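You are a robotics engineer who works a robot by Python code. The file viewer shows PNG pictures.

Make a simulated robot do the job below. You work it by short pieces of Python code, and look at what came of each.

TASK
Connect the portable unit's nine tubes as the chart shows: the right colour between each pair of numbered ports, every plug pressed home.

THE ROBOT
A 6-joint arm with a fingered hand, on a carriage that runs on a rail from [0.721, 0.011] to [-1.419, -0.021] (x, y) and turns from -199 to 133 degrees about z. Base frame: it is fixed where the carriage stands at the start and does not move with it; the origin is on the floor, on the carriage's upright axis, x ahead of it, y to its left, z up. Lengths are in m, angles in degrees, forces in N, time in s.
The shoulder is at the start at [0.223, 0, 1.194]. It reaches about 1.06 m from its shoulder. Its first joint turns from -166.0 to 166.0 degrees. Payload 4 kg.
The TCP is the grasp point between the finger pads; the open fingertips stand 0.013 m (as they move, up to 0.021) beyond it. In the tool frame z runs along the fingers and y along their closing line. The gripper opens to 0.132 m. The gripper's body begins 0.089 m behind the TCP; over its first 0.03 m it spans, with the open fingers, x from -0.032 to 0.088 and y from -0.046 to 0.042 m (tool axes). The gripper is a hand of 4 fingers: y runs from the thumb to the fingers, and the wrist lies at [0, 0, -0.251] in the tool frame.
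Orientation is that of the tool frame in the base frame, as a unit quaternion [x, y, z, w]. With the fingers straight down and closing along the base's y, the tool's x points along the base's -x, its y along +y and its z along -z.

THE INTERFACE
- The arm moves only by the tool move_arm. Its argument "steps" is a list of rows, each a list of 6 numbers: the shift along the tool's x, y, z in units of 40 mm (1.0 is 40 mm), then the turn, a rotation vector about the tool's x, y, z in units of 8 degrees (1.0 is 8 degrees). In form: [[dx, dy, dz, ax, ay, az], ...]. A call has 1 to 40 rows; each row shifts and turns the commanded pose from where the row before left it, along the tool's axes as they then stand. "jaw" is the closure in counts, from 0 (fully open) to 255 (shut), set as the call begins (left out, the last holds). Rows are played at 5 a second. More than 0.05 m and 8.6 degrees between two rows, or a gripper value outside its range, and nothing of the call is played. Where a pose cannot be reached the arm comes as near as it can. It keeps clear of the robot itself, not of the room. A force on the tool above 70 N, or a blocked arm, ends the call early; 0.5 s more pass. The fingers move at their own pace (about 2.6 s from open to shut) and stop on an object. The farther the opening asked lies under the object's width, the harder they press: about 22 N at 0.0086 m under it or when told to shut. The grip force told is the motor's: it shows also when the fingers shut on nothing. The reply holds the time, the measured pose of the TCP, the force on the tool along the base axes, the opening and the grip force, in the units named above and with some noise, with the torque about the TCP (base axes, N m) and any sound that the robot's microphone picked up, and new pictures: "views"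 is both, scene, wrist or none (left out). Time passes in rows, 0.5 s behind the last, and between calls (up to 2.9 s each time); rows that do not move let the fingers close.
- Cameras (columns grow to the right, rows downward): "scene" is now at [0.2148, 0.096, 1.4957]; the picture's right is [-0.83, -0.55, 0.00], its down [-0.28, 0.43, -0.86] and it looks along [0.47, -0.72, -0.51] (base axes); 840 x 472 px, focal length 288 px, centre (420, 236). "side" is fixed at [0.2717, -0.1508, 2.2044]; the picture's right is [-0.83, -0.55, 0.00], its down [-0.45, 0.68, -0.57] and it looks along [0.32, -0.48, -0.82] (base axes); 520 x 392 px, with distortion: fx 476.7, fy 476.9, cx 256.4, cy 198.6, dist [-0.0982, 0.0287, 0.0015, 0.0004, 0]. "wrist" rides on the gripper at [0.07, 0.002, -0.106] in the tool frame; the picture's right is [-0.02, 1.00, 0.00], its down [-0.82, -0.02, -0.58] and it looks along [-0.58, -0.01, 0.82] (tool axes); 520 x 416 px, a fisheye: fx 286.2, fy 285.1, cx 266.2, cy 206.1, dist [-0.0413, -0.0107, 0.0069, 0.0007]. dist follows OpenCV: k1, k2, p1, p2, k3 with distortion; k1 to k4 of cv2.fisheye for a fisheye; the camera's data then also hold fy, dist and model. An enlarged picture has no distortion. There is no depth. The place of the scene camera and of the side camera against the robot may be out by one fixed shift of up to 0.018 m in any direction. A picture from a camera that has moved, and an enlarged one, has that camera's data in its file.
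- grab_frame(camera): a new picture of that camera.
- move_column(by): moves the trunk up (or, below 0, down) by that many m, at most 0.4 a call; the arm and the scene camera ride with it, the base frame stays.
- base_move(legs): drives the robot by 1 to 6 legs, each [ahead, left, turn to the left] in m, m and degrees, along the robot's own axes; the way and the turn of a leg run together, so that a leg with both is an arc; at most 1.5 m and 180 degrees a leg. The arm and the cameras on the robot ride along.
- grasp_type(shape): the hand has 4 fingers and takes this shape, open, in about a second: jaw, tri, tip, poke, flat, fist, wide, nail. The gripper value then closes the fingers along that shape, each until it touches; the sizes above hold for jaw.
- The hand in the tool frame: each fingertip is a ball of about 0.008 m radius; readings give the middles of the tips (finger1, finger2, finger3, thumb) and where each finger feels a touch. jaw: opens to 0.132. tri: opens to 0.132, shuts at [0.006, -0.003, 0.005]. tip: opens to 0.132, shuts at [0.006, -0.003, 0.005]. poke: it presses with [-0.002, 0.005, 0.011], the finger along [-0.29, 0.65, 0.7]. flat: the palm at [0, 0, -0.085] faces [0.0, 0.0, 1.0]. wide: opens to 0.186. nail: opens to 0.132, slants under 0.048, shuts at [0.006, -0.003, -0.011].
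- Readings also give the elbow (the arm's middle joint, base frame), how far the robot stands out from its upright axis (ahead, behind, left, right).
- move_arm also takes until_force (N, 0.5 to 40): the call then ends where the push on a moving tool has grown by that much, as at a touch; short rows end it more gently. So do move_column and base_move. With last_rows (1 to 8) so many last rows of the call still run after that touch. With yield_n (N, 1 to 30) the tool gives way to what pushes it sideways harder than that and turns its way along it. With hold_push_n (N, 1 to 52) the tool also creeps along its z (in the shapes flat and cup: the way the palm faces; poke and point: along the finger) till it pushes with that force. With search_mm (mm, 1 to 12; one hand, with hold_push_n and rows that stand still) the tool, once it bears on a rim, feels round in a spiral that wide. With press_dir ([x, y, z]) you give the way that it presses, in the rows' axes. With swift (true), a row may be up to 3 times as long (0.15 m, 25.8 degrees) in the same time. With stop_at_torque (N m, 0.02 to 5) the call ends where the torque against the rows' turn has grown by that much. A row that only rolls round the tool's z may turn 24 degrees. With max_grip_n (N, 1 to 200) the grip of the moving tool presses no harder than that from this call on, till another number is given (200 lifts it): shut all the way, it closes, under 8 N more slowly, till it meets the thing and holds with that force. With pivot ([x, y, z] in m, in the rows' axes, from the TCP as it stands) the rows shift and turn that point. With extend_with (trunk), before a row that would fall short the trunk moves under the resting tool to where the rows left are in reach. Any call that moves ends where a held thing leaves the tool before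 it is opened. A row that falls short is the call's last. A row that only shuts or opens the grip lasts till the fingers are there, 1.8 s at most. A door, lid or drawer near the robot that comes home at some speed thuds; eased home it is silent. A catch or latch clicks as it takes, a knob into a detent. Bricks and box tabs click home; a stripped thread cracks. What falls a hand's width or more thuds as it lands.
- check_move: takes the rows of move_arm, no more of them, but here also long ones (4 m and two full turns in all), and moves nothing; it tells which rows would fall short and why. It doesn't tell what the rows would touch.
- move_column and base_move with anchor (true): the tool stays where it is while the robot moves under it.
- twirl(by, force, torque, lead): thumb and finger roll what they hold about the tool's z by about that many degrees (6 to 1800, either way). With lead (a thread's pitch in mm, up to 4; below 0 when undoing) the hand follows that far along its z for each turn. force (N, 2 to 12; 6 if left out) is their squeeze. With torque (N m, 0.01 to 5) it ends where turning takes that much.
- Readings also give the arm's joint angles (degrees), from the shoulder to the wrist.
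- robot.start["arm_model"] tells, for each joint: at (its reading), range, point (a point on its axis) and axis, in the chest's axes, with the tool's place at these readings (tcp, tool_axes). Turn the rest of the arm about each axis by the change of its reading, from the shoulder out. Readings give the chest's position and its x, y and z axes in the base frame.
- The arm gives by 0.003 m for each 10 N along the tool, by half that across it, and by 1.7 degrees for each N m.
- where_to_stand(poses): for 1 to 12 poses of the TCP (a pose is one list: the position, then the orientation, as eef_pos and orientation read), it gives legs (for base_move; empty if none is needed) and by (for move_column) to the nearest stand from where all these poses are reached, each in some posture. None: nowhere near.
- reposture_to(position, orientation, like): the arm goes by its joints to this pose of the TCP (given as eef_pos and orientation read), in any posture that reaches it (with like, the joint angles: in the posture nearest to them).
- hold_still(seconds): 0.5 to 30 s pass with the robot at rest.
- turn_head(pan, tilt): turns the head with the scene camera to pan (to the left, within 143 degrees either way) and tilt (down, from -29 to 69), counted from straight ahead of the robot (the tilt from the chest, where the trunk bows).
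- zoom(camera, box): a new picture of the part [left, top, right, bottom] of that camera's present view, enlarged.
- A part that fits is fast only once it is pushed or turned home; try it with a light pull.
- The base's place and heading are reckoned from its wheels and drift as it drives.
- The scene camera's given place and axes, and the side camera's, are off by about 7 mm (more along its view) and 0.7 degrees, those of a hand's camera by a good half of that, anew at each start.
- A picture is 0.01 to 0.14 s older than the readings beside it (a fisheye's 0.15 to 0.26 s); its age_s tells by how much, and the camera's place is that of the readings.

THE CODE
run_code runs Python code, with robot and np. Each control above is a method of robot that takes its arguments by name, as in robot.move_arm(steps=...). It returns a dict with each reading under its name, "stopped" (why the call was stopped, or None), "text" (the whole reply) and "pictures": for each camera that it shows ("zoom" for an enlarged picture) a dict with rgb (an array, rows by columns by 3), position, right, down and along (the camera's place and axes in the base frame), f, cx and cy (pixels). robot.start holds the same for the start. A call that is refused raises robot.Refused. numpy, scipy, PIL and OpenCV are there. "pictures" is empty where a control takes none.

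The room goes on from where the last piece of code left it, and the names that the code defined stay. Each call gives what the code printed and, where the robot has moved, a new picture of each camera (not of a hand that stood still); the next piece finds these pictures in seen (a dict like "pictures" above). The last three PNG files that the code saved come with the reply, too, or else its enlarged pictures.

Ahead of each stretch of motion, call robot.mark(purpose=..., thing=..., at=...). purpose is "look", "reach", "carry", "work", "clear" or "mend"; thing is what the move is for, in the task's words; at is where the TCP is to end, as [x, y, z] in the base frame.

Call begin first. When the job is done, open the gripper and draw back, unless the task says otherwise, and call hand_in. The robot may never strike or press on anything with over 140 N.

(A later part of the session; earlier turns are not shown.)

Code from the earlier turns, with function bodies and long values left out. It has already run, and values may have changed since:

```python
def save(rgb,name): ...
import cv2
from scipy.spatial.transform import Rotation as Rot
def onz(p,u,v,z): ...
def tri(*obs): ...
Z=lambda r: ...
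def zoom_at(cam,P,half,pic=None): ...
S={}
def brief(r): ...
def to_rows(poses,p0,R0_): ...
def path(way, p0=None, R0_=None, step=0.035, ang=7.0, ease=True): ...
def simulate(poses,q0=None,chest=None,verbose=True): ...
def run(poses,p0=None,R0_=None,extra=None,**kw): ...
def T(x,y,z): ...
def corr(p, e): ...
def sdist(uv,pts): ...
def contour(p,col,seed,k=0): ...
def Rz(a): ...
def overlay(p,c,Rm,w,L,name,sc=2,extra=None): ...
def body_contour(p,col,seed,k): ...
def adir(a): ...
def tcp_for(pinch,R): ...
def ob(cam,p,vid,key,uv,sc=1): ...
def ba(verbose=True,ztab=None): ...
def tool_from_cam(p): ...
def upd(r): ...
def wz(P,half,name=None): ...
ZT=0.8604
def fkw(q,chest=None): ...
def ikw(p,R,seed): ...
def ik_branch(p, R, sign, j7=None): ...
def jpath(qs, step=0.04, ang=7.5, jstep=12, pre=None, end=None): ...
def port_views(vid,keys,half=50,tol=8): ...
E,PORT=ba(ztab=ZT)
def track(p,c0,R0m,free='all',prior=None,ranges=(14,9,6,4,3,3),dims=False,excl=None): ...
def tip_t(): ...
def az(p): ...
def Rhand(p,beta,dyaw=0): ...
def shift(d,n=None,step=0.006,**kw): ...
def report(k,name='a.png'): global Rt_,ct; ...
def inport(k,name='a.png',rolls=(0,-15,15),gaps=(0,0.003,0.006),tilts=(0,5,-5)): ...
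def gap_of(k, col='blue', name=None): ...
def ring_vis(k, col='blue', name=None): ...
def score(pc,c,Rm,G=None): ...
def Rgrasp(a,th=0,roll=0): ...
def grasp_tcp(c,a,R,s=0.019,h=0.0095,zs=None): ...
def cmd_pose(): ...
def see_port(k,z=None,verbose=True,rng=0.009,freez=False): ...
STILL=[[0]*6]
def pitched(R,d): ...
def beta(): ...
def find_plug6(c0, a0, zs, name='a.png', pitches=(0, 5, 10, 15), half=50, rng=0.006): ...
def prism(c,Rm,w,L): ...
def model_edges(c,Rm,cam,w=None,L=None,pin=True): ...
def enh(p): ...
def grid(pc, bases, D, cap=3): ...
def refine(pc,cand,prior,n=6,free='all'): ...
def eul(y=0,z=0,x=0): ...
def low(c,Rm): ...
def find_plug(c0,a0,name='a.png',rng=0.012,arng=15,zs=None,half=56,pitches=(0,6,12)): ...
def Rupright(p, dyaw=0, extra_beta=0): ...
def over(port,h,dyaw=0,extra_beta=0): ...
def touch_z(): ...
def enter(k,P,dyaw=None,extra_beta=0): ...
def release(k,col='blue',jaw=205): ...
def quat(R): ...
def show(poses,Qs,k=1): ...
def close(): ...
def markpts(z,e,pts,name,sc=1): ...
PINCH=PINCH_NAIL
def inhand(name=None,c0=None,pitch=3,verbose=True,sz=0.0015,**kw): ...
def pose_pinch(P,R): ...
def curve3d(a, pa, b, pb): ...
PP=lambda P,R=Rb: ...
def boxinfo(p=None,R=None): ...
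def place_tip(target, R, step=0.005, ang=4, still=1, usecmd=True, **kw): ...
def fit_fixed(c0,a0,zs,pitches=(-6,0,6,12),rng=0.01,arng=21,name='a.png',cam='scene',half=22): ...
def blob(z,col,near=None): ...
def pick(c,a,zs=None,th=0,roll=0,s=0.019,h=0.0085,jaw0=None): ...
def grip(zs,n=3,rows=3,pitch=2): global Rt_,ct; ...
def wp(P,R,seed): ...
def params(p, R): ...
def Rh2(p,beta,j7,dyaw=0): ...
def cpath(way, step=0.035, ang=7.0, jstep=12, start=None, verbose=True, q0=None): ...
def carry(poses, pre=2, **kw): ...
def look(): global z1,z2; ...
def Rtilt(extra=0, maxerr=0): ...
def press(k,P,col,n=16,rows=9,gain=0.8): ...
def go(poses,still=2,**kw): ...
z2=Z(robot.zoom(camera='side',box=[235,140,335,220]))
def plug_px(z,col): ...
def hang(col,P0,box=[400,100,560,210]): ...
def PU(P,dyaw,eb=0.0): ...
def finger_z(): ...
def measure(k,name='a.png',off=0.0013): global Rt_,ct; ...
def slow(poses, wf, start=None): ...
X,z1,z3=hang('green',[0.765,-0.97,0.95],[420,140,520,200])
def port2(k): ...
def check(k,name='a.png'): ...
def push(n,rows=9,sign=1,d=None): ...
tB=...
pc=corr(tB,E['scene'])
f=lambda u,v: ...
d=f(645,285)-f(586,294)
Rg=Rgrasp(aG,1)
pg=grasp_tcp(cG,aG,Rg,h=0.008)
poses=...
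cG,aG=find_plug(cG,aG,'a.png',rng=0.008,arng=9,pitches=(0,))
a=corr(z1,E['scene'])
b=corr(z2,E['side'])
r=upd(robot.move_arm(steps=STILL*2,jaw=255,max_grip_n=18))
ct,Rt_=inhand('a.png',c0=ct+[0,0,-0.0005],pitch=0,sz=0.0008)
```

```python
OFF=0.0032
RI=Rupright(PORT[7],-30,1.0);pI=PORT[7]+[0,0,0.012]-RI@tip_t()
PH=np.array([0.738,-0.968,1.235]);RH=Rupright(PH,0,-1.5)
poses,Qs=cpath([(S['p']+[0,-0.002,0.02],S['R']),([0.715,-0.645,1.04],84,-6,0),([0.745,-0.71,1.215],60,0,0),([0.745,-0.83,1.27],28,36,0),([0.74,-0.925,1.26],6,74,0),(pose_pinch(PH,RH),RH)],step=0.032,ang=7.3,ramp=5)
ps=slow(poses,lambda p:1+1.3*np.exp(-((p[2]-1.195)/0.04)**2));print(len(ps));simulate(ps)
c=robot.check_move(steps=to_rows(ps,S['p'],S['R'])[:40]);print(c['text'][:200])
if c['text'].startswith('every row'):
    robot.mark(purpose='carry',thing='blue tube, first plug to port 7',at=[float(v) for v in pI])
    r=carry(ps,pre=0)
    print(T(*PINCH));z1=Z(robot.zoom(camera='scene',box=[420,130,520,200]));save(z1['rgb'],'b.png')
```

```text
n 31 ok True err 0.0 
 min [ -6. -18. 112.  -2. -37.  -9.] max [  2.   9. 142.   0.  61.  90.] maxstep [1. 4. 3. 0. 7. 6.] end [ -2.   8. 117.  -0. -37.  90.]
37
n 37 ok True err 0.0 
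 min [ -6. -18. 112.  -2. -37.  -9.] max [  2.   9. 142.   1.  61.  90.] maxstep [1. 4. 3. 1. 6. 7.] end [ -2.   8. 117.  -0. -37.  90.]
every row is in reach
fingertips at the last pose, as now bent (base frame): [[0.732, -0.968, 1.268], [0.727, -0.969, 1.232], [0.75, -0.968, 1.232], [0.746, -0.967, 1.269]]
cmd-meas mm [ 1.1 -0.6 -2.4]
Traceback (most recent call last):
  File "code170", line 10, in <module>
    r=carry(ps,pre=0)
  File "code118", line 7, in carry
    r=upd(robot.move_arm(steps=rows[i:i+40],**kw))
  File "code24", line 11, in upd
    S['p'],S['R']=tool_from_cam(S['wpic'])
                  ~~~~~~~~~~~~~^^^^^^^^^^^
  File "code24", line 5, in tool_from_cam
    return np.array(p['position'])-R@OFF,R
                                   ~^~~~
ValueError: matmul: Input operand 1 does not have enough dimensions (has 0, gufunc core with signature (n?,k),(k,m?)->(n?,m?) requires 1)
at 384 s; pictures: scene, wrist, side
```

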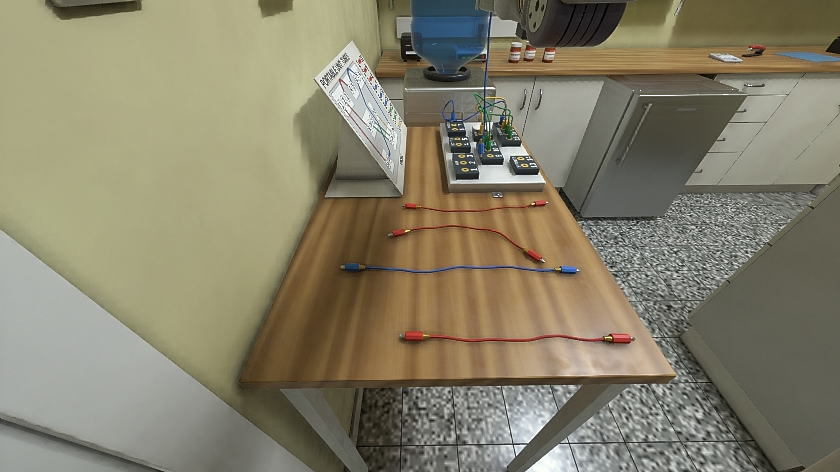

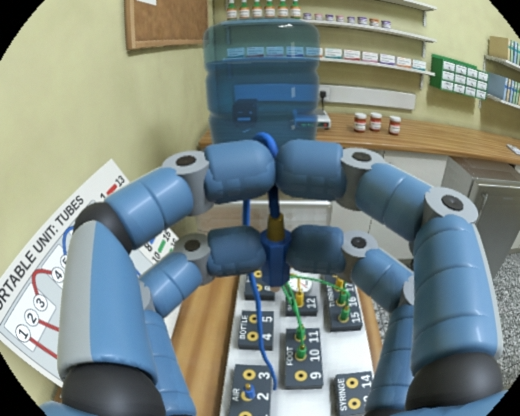

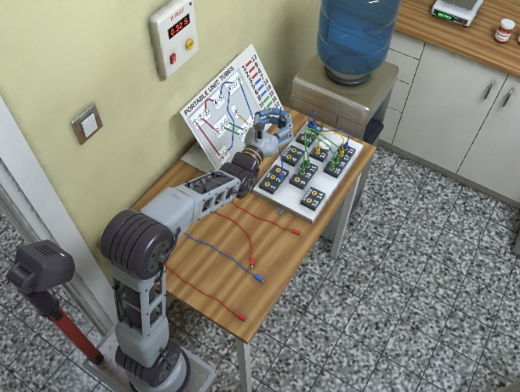

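```python
import inspect, linecache
OFF=np.array([0.07,0.002,-0.106]);ZOFF=0.0032
upd(S['r']);print(S['p'],S['pe'],S['q'])
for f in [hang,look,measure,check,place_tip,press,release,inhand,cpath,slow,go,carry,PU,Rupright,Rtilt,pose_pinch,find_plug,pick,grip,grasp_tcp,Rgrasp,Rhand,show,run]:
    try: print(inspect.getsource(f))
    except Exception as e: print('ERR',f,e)
```

```text
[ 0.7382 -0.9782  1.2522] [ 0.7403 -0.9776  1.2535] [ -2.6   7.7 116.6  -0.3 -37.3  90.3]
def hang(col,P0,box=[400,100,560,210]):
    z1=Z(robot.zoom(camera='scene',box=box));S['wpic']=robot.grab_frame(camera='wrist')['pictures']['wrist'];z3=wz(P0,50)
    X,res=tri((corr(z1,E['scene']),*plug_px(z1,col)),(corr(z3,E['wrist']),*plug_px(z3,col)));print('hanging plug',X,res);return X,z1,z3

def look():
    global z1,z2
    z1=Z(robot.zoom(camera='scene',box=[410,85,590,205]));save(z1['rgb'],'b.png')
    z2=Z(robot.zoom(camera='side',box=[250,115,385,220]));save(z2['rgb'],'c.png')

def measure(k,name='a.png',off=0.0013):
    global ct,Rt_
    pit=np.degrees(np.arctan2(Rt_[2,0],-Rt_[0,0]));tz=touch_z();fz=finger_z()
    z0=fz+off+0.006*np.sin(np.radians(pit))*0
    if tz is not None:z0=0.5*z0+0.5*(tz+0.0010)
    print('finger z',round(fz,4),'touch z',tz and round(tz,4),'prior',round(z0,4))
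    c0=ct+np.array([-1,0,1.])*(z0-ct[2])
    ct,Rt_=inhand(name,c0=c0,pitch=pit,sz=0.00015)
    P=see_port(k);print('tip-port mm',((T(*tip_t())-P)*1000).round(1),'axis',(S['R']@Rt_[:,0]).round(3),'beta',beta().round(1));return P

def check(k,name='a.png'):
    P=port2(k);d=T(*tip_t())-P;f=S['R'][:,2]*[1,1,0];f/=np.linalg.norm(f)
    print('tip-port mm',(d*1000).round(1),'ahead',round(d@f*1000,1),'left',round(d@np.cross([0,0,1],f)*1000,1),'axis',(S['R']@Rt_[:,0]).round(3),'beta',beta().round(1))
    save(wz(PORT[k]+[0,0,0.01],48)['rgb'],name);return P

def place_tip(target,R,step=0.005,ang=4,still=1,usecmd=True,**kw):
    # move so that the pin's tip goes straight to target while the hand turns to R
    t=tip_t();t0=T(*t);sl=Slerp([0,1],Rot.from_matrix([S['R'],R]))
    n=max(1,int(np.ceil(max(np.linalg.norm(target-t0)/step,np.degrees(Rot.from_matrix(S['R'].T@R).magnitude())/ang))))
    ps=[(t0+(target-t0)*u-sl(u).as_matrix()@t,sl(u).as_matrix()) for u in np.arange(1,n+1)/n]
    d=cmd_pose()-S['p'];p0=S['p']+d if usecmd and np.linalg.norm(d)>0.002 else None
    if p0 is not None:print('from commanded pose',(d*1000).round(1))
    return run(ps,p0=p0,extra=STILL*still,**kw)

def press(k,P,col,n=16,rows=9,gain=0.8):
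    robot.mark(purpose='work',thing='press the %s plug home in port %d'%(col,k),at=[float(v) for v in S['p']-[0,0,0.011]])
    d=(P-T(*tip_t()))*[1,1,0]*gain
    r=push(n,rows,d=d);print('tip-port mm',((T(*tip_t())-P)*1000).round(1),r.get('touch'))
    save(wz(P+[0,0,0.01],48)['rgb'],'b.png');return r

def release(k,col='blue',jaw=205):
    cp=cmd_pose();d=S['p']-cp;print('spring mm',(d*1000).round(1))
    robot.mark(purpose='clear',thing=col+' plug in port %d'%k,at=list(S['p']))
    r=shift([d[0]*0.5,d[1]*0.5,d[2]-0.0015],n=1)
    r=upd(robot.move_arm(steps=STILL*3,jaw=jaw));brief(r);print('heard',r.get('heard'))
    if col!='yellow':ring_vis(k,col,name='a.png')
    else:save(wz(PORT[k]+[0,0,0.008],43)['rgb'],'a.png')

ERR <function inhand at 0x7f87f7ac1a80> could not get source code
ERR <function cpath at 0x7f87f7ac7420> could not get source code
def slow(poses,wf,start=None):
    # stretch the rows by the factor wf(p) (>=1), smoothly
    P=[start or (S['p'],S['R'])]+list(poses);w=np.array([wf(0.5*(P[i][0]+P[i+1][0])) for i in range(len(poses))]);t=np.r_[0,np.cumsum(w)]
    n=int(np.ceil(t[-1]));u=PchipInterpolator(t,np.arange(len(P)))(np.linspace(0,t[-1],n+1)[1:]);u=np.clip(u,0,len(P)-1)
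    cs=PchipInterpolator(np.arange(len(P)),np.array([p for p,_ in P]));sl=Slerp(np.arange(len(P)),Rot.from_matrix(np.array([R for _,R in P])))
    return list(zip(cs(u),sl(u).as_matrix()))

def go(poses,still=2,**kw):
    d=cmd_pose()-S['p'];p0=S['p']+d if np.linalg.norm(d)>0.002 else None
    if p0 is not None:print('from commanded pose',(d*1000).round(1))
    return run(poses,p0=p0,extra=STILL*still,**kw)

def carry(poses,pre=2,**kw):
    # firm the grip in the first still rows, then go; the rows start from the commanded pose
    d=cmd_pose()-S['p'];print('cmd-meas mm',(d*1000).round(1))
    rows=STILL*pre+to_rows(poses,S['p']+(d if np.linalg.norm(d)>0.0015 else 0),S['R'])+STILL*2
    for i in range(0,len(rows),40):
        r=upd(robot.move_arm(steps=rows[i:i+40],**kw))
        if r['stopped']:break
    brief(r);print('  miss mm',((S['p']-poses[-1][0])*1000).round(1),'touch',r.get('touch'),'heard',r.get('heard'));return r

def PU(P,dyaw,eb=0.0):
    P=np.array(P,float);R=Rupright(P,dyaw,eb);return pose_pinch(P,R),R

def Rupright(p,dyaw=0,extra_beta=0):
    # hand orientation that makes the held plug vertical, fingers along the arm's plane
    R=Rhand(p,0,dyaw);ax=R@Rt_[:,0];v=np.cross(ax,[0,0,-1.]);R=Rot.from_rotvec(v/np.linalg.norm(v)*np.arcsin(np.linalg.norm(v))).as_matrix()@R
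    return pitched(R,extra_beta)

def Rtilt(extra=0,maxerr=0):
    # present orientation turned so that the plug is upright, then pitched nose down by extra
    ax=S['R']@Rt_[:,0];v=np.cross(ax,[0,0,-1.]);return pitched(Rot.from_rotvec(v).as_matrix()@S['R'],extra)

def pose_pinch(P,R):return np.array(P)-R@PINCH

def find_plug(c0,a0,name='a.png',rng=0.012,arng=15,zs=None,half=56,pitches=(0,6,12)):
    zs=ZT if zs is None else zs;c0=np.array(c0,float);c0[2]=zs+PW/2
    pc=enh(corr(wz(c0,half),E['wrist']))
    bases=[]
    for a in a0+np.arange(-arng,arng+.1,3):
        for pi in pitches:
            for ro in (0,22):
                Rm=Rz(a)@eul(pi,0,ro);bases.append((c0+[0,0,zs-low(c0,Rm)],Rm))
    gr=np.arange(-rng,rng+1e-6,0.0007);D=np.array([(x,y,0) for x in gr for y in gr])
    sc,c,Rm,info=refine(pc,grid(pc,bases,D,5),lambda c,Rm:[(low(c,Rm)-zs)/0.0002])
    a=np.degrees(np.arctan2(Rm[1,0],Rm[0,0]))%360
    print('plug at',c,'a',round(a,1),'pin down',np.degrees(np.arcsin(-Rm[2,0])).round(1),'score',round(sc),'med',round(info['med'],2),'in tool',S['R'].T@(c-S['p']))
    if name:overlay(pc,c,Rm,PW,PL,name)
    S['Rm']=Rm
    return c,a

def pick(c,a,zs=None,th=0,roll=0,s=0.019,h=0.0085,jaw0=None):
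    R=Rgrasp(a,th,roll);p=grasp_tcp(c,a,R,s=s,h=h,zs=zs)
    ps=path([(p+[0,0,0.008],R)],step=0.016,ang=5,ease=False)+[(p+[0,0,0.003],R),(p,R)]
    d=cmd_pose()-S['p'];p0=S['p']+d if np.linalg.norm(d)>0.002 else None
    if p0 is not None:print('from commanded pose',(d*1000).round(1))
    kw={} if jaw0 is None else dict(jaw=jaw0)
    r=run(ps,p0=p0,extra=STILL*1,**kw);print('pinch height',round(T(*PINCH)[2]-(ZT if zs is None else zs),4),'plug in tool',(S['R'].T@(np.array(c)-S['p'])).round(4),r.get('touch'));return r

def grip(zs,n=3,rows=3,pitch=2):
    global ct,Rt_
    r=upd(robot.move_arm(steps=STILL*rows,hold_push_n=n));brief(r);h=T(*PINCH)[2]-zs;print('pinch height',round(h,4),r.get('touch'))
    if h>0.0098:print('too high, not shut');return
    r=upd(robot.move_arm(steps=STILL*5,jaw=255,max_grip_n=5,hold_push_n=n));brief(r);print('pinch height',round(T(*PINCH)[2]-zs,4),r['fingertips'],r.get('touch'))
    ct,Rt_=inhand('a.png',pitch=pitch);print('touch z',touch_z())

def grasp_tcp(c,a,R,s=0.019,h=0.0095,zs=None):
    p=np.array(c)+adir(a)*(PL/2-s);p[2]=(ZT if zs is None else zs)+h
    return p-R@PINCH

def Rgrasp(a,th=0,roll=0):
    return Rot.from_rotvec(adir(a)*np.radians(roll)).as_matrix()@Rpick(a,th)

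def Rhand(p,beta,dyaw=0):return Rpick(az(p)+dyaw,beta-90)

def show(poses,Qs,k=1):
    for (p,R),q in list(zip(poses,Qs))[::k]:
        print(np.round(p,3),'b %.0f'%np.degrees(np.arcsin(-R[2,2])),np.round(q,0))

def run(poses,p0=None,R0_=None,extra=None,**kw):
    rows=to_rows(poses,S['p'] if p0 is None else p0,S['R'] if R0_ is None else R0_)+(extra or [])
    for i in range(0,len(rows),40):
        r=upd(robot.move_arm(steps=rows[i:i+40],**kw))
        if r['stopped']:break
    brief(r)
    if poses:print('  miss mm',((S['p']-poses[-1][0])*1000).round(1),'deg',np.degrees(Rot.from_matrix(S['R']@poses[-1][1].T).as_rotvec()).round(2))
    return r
at 386 s; pictures: none, as the robot has not moved
```

```python
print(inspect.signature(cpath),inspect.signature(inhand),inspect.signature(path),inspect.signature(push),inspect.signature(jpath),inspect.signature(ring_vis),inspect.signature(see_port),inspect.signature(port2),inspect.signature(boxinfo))
ct,Rt_=inhand('a.png',c0=ct,pitch=-2,sz=0.0003);print(finger_z(),touch_z())
try:
    X,z1,z3=hang('blue',[0.765,-0.99,0.95],[420,140,520,200])
except Exception as e:print('ERR',e)
look()
```

```text
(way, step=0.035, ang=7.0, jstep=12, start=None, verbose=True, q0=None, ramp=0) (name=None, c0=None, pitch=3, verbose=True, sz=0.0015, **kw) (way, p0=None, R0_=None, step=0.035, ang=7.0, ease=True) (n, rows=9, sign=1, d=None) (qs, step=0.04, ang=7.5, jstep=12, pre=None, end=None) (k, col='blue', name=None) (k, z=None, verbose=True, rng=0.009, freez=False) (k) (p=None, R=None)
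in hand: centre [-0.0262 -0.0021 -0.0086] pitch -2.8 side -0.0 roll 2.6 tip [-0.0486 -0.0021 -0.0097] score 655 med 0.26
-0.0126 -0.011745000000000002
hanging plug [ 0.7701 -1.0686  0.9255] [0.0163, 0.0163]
at 393 s; pictures: a.png, b.png, c.png
```

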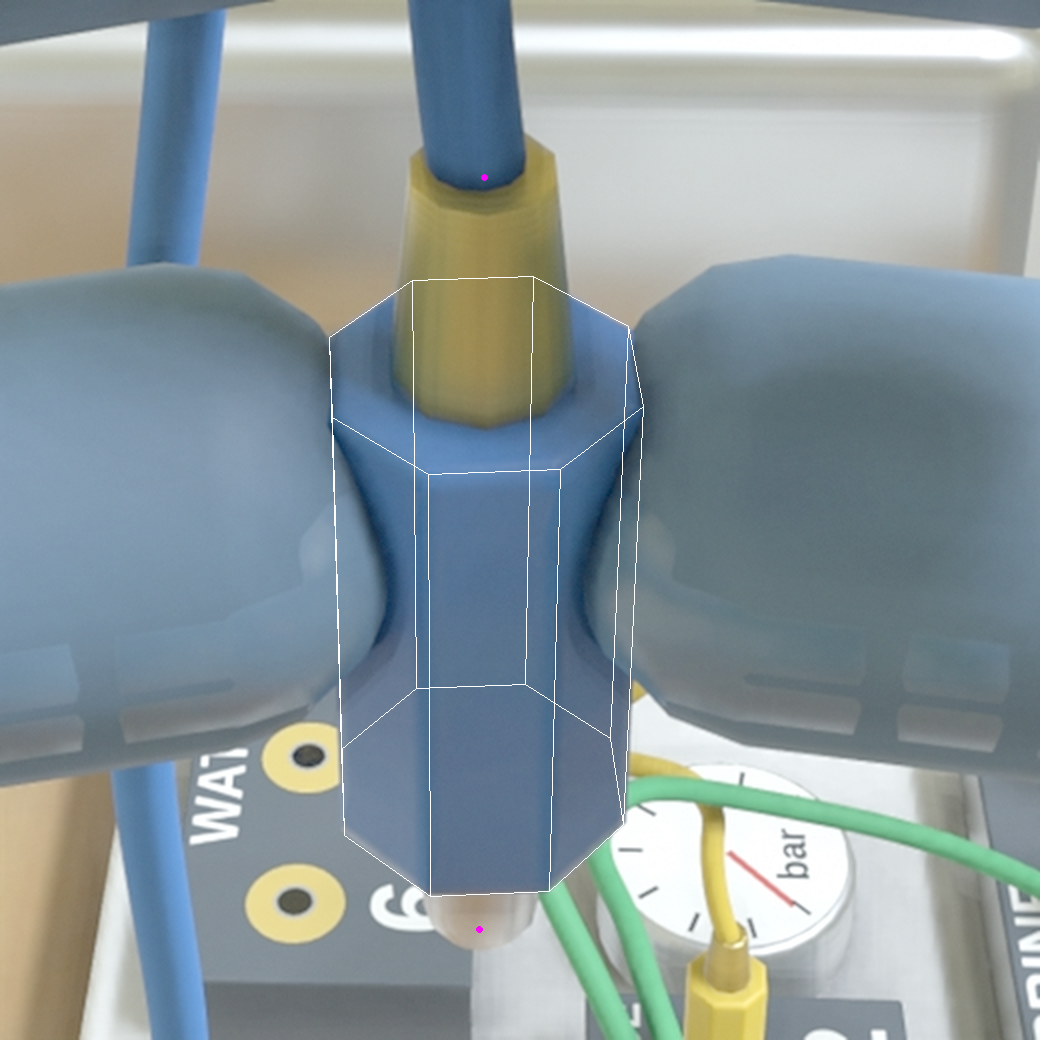

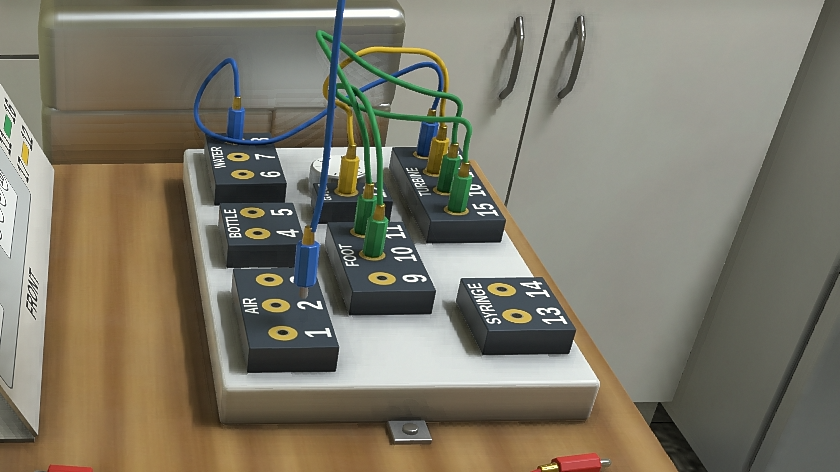

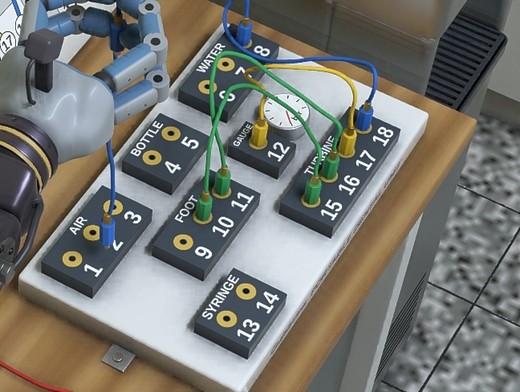

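```python
X,res=tri((corr(z1,E['scene']),304,297),(corr(z2,E['side']),108,247));print(X,res)
print(T(*PINCH))
look()
for i in range(2):
    z1=Z(robot.zoom(camera='scene',box=[420,110,520,200]))
    print(plug_px(z1,'blue'))
save(z1['rgb'],'a.png')
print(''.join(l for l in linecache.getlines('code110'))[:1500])
```

```text
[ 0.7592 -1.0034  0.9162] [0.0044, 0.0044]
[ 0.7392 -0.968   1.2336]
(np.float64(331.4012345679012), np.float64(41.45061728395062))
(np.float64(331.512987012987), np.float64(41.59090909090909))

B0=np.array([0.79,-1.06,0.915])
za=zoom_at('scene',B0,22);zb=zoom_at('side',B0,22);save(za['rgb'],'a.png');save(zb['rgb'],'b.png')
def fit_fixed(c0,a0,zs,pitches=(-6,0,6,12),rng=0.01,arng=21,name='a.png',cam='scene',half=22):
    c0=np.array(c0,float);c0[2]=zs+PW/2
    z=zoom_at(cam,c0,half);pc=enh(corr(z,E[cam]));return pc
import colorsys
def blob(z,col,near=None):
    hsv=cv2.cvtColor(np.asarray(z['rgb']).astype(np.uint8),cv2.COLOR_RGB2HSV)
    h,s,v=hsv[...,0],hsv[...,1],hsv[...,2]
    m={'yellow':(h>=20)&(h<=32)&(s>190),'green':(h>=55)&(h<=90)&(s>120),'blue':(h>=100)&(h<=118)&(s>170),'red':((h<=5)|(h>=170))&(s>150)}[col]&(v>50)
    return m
at 396 s; pictures: b.png, c.png, a.png
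```

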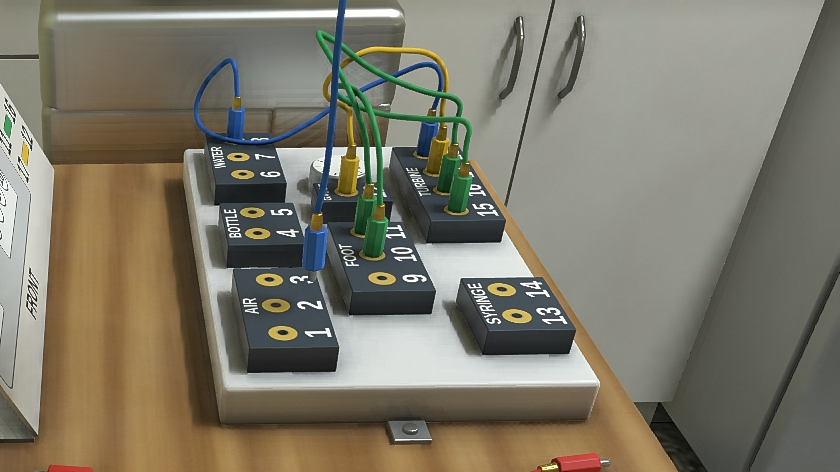

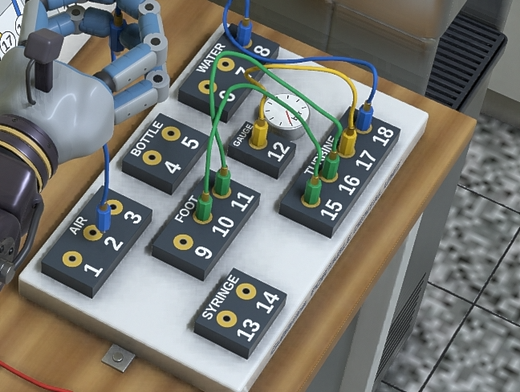

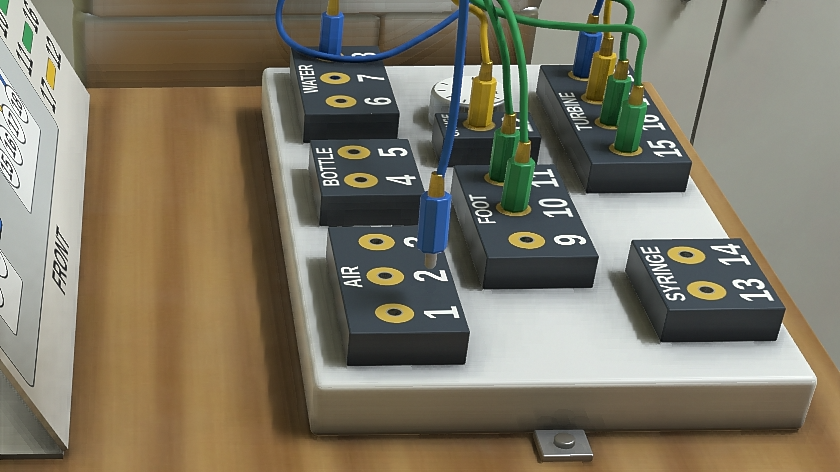

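```python
def bigblob(z,col,ker=15):
    m=blob(z,col).astype(np.uint8);m=cv2.morphologyEx(m,cv2.MORPH_OPEN,np.ones((ker,ker),np.uint8))
    n,l,st,cen=cv2.connectedComponentsWithStats(m)
    if n<2:return None
    return cen[1+np.argmax(st[1:,4])]
L=[]
for i in range(6):
    za=zoom_at('scene',np.array([0.76,-1.01,0.945]),18);c=bigblob(za,'blue',19)
    L.append(onz(corr(za,E['scene']),*c,0.9485))
print(np.array(L),np.mean(L,0))
zb=zoom_at('side',np.array([0.76,-1.01,0.945]),18);cb=bigblob(zb,'blue',15)
print(tri((corr(za,E['scene']),*c),(corr(zb,E['side']),*cb)))
save(za['rgb'],'a.png');save(zb['rgb'],'b.png')
```

```text
[[ 0.7549 -1.0057  0.9485]
 [ 0.757  -1.0001  0.9485]
 [ 0.7575 -1.0045  0.9485]
 [ 0.758  -1.0088  0.9485]
 [ 0.7582 -1.0117  0.9485]
 [ 0.7594 -1.0051  0.9485]] [ 0.7575 -1.006   0.9485]
(array([ 0.7594, -1.001 ,  0.9498]), [0.0009, 0.0009])
at 400 s; pictures: a.png, b.png
```

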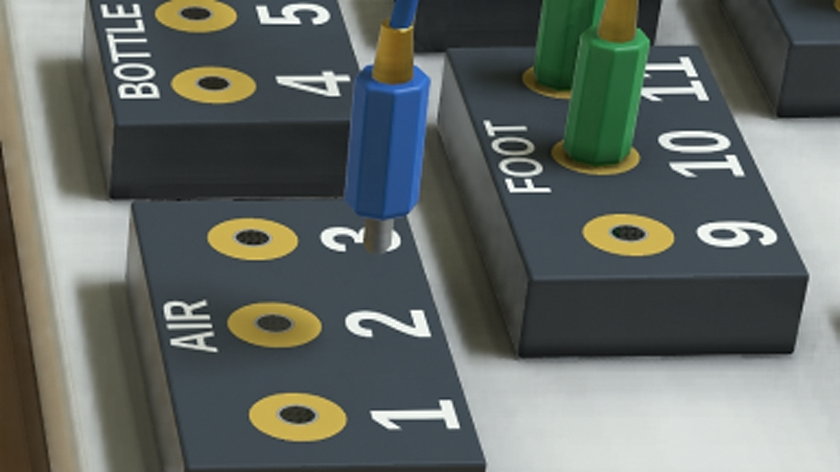

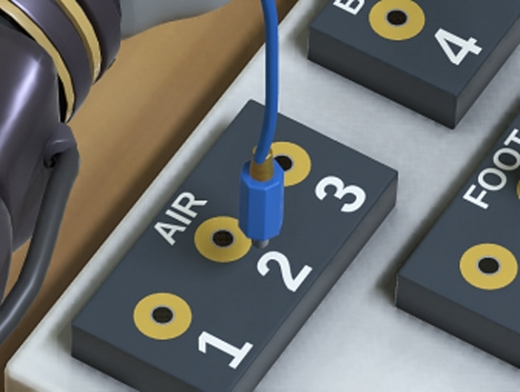

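```python
ct,Rt_=inhand(None,c0=ct+np.array([-1,0,1.])*(finger_z()+ZOFF-ct[2]),pitch=-2.5,sz=0.0002)
RI=Rupright(PORT[7],-30,1.0);pI=PORT[7]+[0,0,0.012]-RI@tip_t()
R0h=S['R'].copy();P0=T(*PINCH)
ps=[(pose_pinch(P0+d,R0h),R0h) for d in ([0.001,0.002,-0.002],[0.003,0.005,-0.006],[0.005,0.008,-0.011],[0.007,0.010,-0.016],[0.009,0.011,-0.021])]
ps2,Qs=cpath([PU([0.785,-0.957,1.209],-2),PU([0.815,-0.978,1.205],-5),PU([0.83,-1.025,1.197],-9),PU([0.83,-1.09,1.182],-14),PU([0.82,-1.16,1.148],-20),PU([0.805,-1.22,1.095],-25),PU([0.792,-1.253,1.04],-28),(pI+[0,0.001,0.018],RI)],start=ps[-1],step=0.024,q0=S['q'],ramp=2)
ps+=ps2
show(ps2,Qs,2);simulate(ps);print(len(ps))
print(robot.check_move(steps=to_rows(ps,S['p'],S['R']))['text'][:300])
print([ (p+R@np.array([0,0,-0.251])).round(3) for p,R in ps[::3]])
```

```text
in hand: centre [-0.0256 -0.0021 -0.0091] pitch -2.3 side 0.1 roll 2.5 tip [-0.0481 -0.0021 -0.01  ] score 658 med 0.26
n 23 ok True err 0.0 
 min [-15.   8.  47.  -0. -47.  39.] max [ -3.  70. 120.  60. -37.  90.] maxstep [3. 4. 5. 5. 3. 4.] end [-13.  70.  47.  60. -47.  40.]
[ 0.754 -0.967  1.231] b -3 [ -4.   8. 120.   2. -41.  89.]
[ 0.793 -0.97   1.226] b -2 [ -9.   9. 119.   6. -40.  85.]
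[ 0.822 -1.005  1.221] b -2 [-13.  14. 113.  15. -40.  78.]
[ 0.829 -1.05   1.213] b -2 [-14.  21. 105.  23. -40.  71.]
[ 0.828 -1.095  1.202] b -2 [-14.  27.  96.  31. -40.  65.]
[ 0.823 -1.138  1.185] b -2 [-15.  34.  87.  39. -40.  58.]
[ 0.815 -1.178  1.161] b -2 [-14.  41.  78.  45. -41.  51.]
[ 0.806 -1.213  1.132] b -2 [-14.  48.  69.  51. -42.  46.]
[ 0.796 -1.242  1.097] b -2 [-14.  56.  59.  56. -43.  42.]
[ 0.786 -1.262  1.056] b -2 [-13.  63.  51.  59. -44.  39.]
[ 0.78  -1.268  1.01 ] b -2 [-13.  68.  48.  59. -46.  39.]
[ 0.778 -1.269  0.987] b -1 [-13.  70.  47.  60. -47.  40.]
n 28 ok True err 0.0 
 min [-15.   8.  47.  -0. -47.  39.] max [ -3.  70. 120.  60. -37.  90.] maxstep [3. 4. 5. 5. 1. 4.] end [-13.  70.  47.  60. -47.  40.]
28
every row is in reach
fingertips at the last pose, as now bent (base frame): [[0.776, -1.258, 1.005], [0.772, -1.255, 0.969], [0.793, -1.265, 0.969], [0.789, -1.263, 1.006]]
[array([ 0.725, -0.726,  1.238]), array([ 0.731, -0.718,  1.224]), array([ 0.75 , -0.717,  1.218]), array([ 0.807, -0.754,  1.211]), array([ 0.838, -0.822,  1.198]), array([ 0.861, -0.89 ,  1.175]), array([ 0.875, -0.954,  1.137]), array([ 0.881, -1.007,  1.087]), array([ 0.883, -1.036,  1.024]), array([ 0.884, -1.042,  0.981])]
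at 402 s; pictures: scene, wrist, side, 963_zoom.png
```

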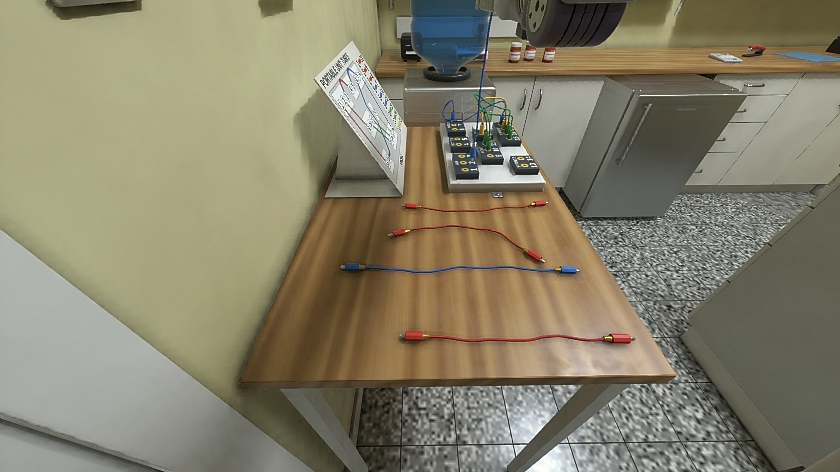

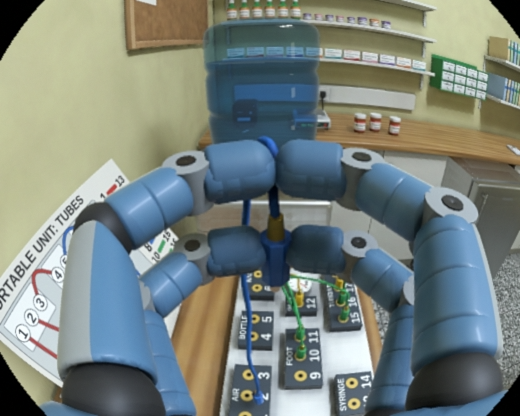

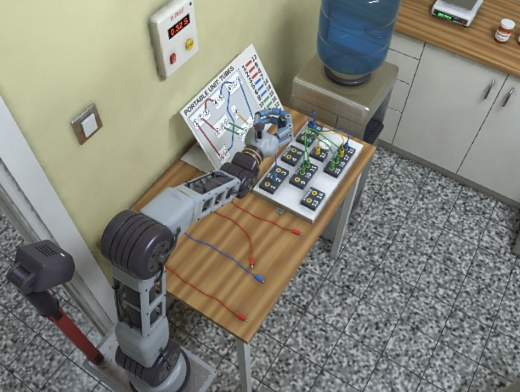

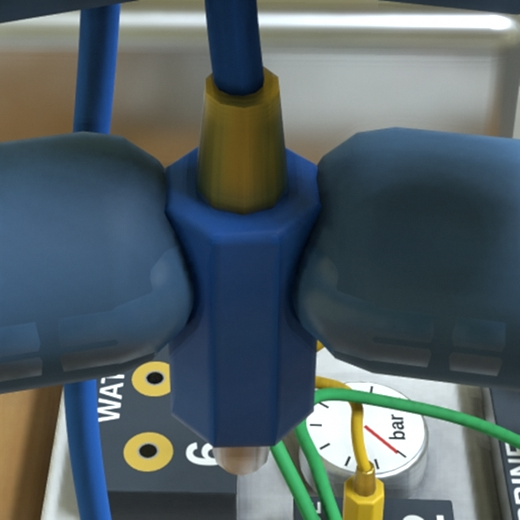

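```python
robot.mark(purpose='carry',thing='blue tube, first plug to port 7',at=[float(v) for v in pI])
r=go(ps);print(r.get('touch'))
P=measure(7,off=ZOFF);look()
```

```text
t 407.8 p [0.7778, -1.27, 0.9869] F [0.6, -0.1, 0.2] M [-0.04, 0.0, 0.01] w 0.0021 gf 18.2 q [-13.1, 69.9, 0.0, 46.5, 59.7, -46.4, 39.4] stopped None
  miss mm [-1.1 -1.4 -0.8] deg [0.12 0.   0.2 ]
[None, [-0.0183, 0.0061, -0.0121], [-0.0176, -0.0076, -0.0119], None]
finger z -0.0126 touch z -0.0115 prior -0.0099
in hand: centre [-0.0246 -0.0022 -0.0098] pitch -2.0 side 0.2 roll 1.3 tip [-0.0471 -0.0021 -0.0105] score 641 med 0.21
port 7 [ 0.7847 -1.2622  0.9085] off mm [1.2 0.8 0. ] ring d 17.79 n 375 by size [ 0.8 -0.1 -1.7]
tip-port mm [-2.1 -0.6 30.2] axis [ 0.004  0.015 -1.   ] beta -1.2
at 408 s; pictures: scene, wrist, side, a.png, b.png, c.png
```

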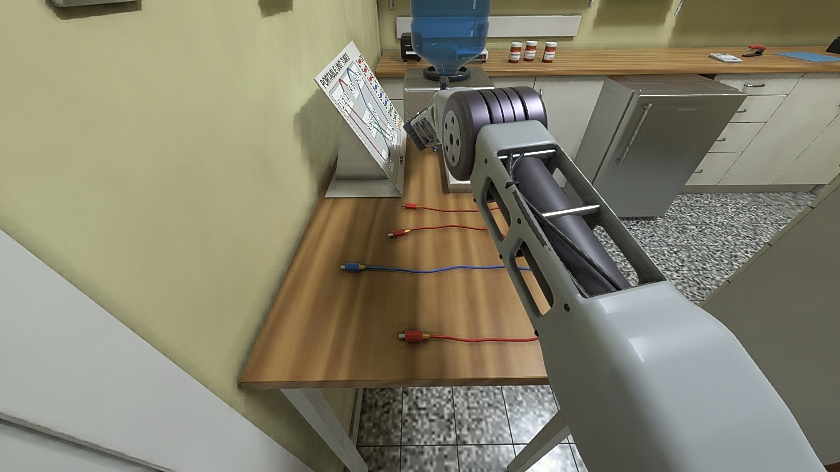

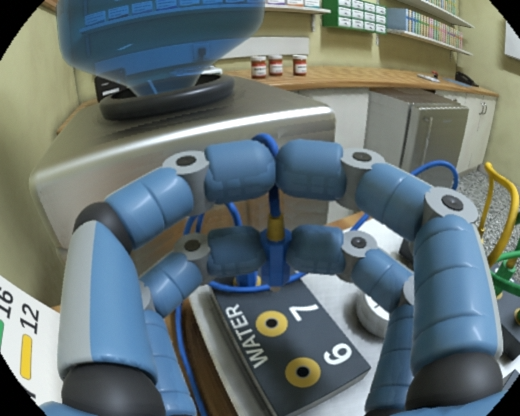

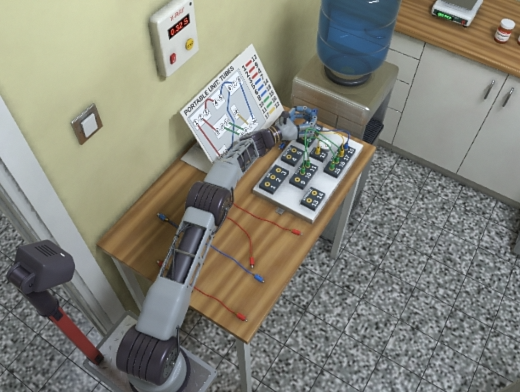

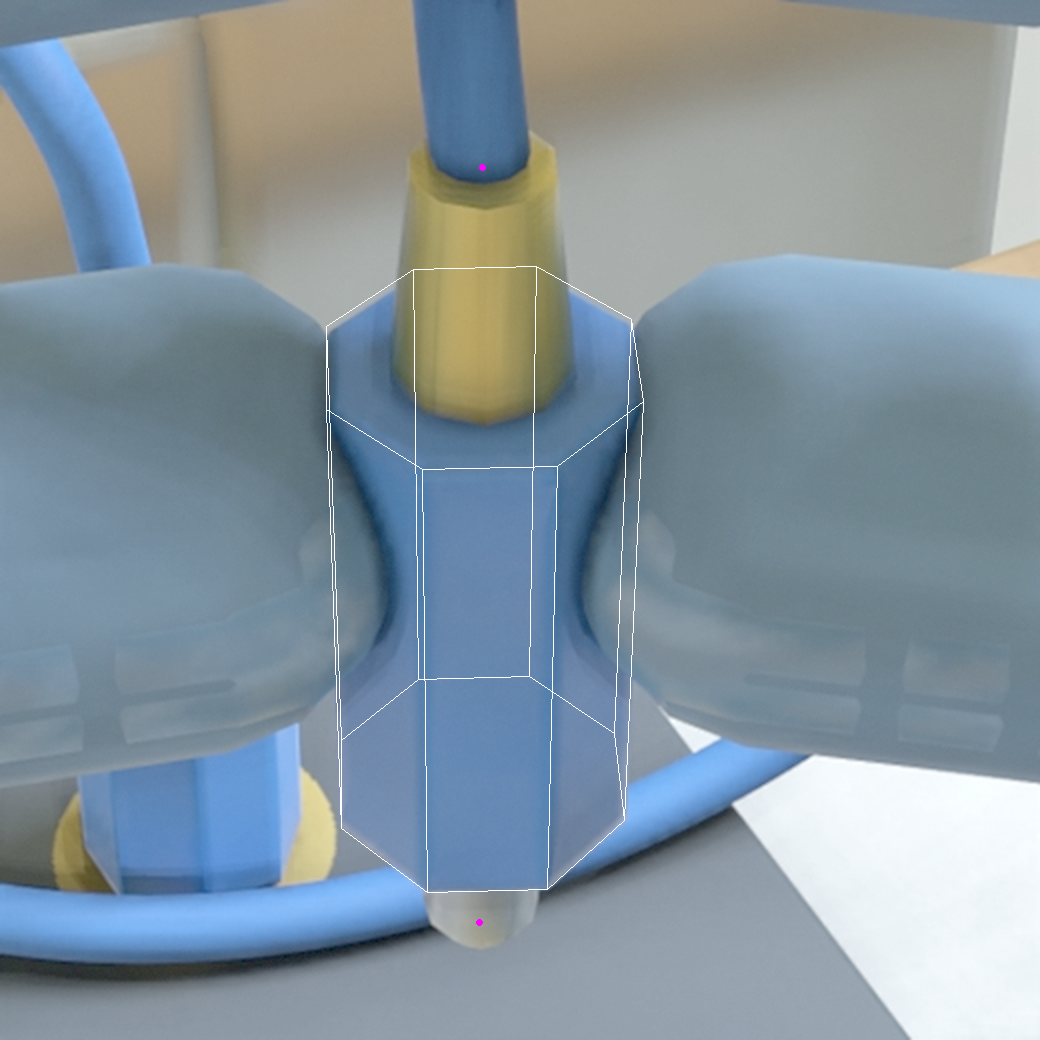

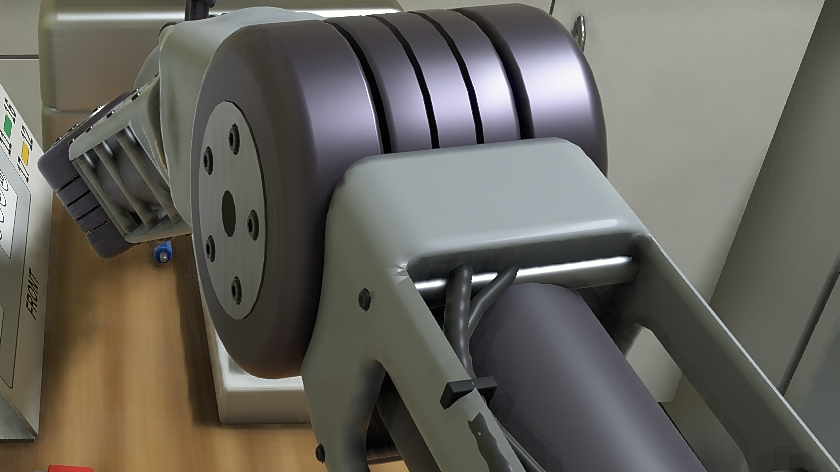

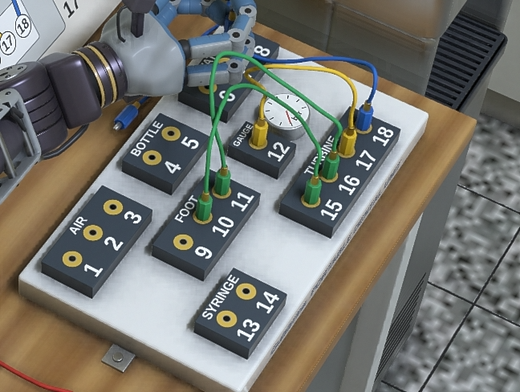

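```python
a=corr(z1,E['scene']);b=corr(z2,E['side'])
print('tip',onz(a,163,258,ZT+0.0065),onz(b,115,128,ZT+0.0065),'centre',onz(b,126,117,ZT+0.0065),'collar',onz(b,141,100,ZT+0.0065))
ks=sorted([k for k in linecache.cache if k.startswith('code')],key=lambda s:int(s[4:]))
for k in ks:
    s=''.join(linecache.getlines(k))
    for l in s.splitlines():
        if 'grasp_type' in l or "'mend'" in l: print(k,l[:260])
zb=zoom_at('side',np.array([0.84,-1.13,0.87]),32);save(zb['rgb'],'c.png')
```

```text
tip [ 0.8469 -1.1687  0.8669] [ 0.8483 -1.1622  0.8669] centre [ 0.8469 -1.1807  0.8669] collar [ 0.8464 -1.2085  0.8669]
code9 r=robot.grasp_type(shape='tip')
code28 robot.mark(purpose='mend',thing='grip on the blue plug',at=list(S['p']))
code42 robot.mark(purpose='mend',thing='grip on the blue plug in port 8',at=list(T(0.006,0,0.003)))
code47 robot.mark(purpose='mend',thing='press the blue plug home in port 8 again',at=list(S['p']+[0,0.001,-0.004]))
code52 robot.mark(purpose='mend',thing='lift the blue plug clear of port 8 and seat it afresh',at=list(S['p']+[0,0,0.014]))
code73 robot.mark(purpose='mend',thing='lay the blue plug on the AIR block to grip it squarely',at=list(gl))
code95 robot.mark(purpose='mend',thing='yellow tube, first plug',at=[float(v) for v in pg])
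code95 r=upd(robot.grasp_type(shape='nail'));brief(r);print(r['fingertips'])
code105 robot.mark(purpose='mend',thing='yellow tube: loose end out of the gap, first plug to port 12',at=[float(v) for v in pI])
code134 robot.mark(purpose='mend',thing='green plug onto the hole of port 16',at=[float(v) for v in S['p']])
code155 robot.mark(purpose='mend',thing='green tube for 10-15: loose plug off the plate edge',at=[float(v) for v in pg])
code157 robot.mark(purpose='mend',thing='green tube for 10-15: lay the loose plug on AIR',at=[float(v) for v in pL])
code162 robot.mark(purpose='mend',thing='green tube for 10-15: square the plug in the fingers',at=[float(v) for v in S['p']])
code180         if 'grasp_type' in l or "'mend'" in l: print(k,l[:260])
at 408 s; pictures: c.png
```

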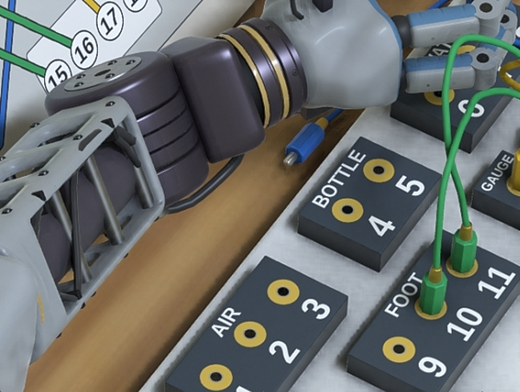

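```python
ct=np.array([-0.0254,-0.0021,-0.0092])
def PR(P,dyaw,roll,eb=0.0):
    P=np.array(P,float);R=Rupright(P,dyaw,eb)@Rot.from_euler('z',roll,degrees=True).as_matrix();return pose_pinch(P,R),R
ps,Qs=cpath([(S['p']+[0.002,0.001,0.025],S['R']),PR([0.805,-1.245,1.08],-28,0),PR([0.835,-1.205,1.18],-26,12),PR([0.85,-1.15,1.255],-26,40),PR([0.84,-1.07,1.278],-28,58),PR([0.832,-0.995,1.275],-30,60)],step=0.03,ang=7,ramp=4)
ps=slow(ps,lambda p:1+0.8*np.exp(-((p[2]-1.21)/0.04)**2))
simulate(ps);print(len(ps))
print(robot.check_move(steps=to_rows(ps,S['p'],S['R']))['text'][:300])
print([ (p+R@np.array([0,0,-0.251])).round(3) for p,R in ps[::3]])
```

```text
n 21 ok True err 0.0 
 min [-22.  15.  46.  60. -49.  36.] max [-13.  70. 101.  65. -38.  98.] maxstep [1. 4. 5. 1. 2. 8.] end [-22.  15. 101.  62. -49.  98.]
n 24 ok True err 0.0 
 min [-22.  15.  46.  60. -49.  36.] max [-13.  70. 101.  65. -38.  98.] maxstep [1. 4. 5. 1. 2. 7.] end [-22.  15. 101.  62. -49.  98.]
24
every row is in reach
fingertips at the last pose, as now bent (base frame): [[0.801, -0.983, 1.287], [0.828, -0.992, 1.264], [0.839, -0.995, 1.284], [0.807, -0.984, 1.299]]
[array([ 0.883, -1.043,  0.989]), array([ 0.89 , -1.03 ,  1.062]), array([ 0.898, -1.001,  1.14 ]), array([ 0.903, -0.971,  1.193]), array([ 0.904, -0.949,  1.229]), array([ 0.904, -0.914,  1.26 ]), array([ 0.898, -0.842,  1.277]), array([ 0.896, -0.776,  1.276])]
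at 408 s; pictures: scene, wrist, side
```

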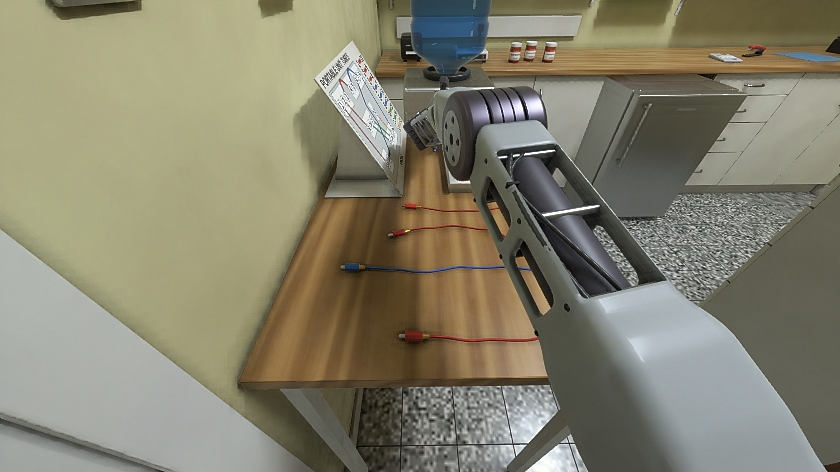

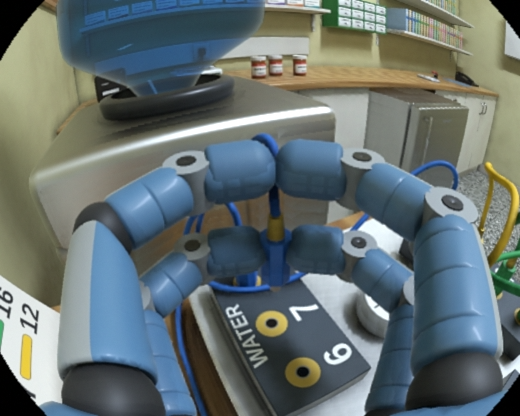

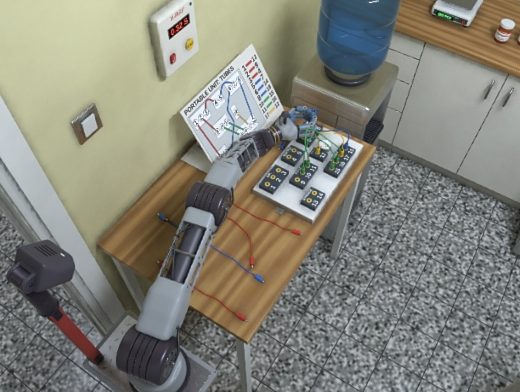

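```python
robot.mark(purpose='mend',thing='blue tube for 5-7: loose end out of the strip and onto AIR',at=[float(v) for v in ps[-1][0]])
r=go(ps);print(r.get('touch'),T(*PINCH));look()
```

```text
t 413.1 p [0.8154, -0.9993, 1.2837] F [0.1, 0.6, -0.6] M [0.01, -0.01, 0.0] w 0.002 gf 18.8 q [-22.6, 15.1, 0.0, 101.0, 62.2, -50.0, 97.3] stopped None
  miss mm [1.6 0.  0.9] deg [ 0.03  0.28 -0.17]
[None, [-0.018, 0.0062, -0.012], [-0.0184, -0.0078, -0.012], None] [ 0.8336 -0.995   1.2758]
at 414 s; pictures: scene, wrist, side, b.png, c.png
```

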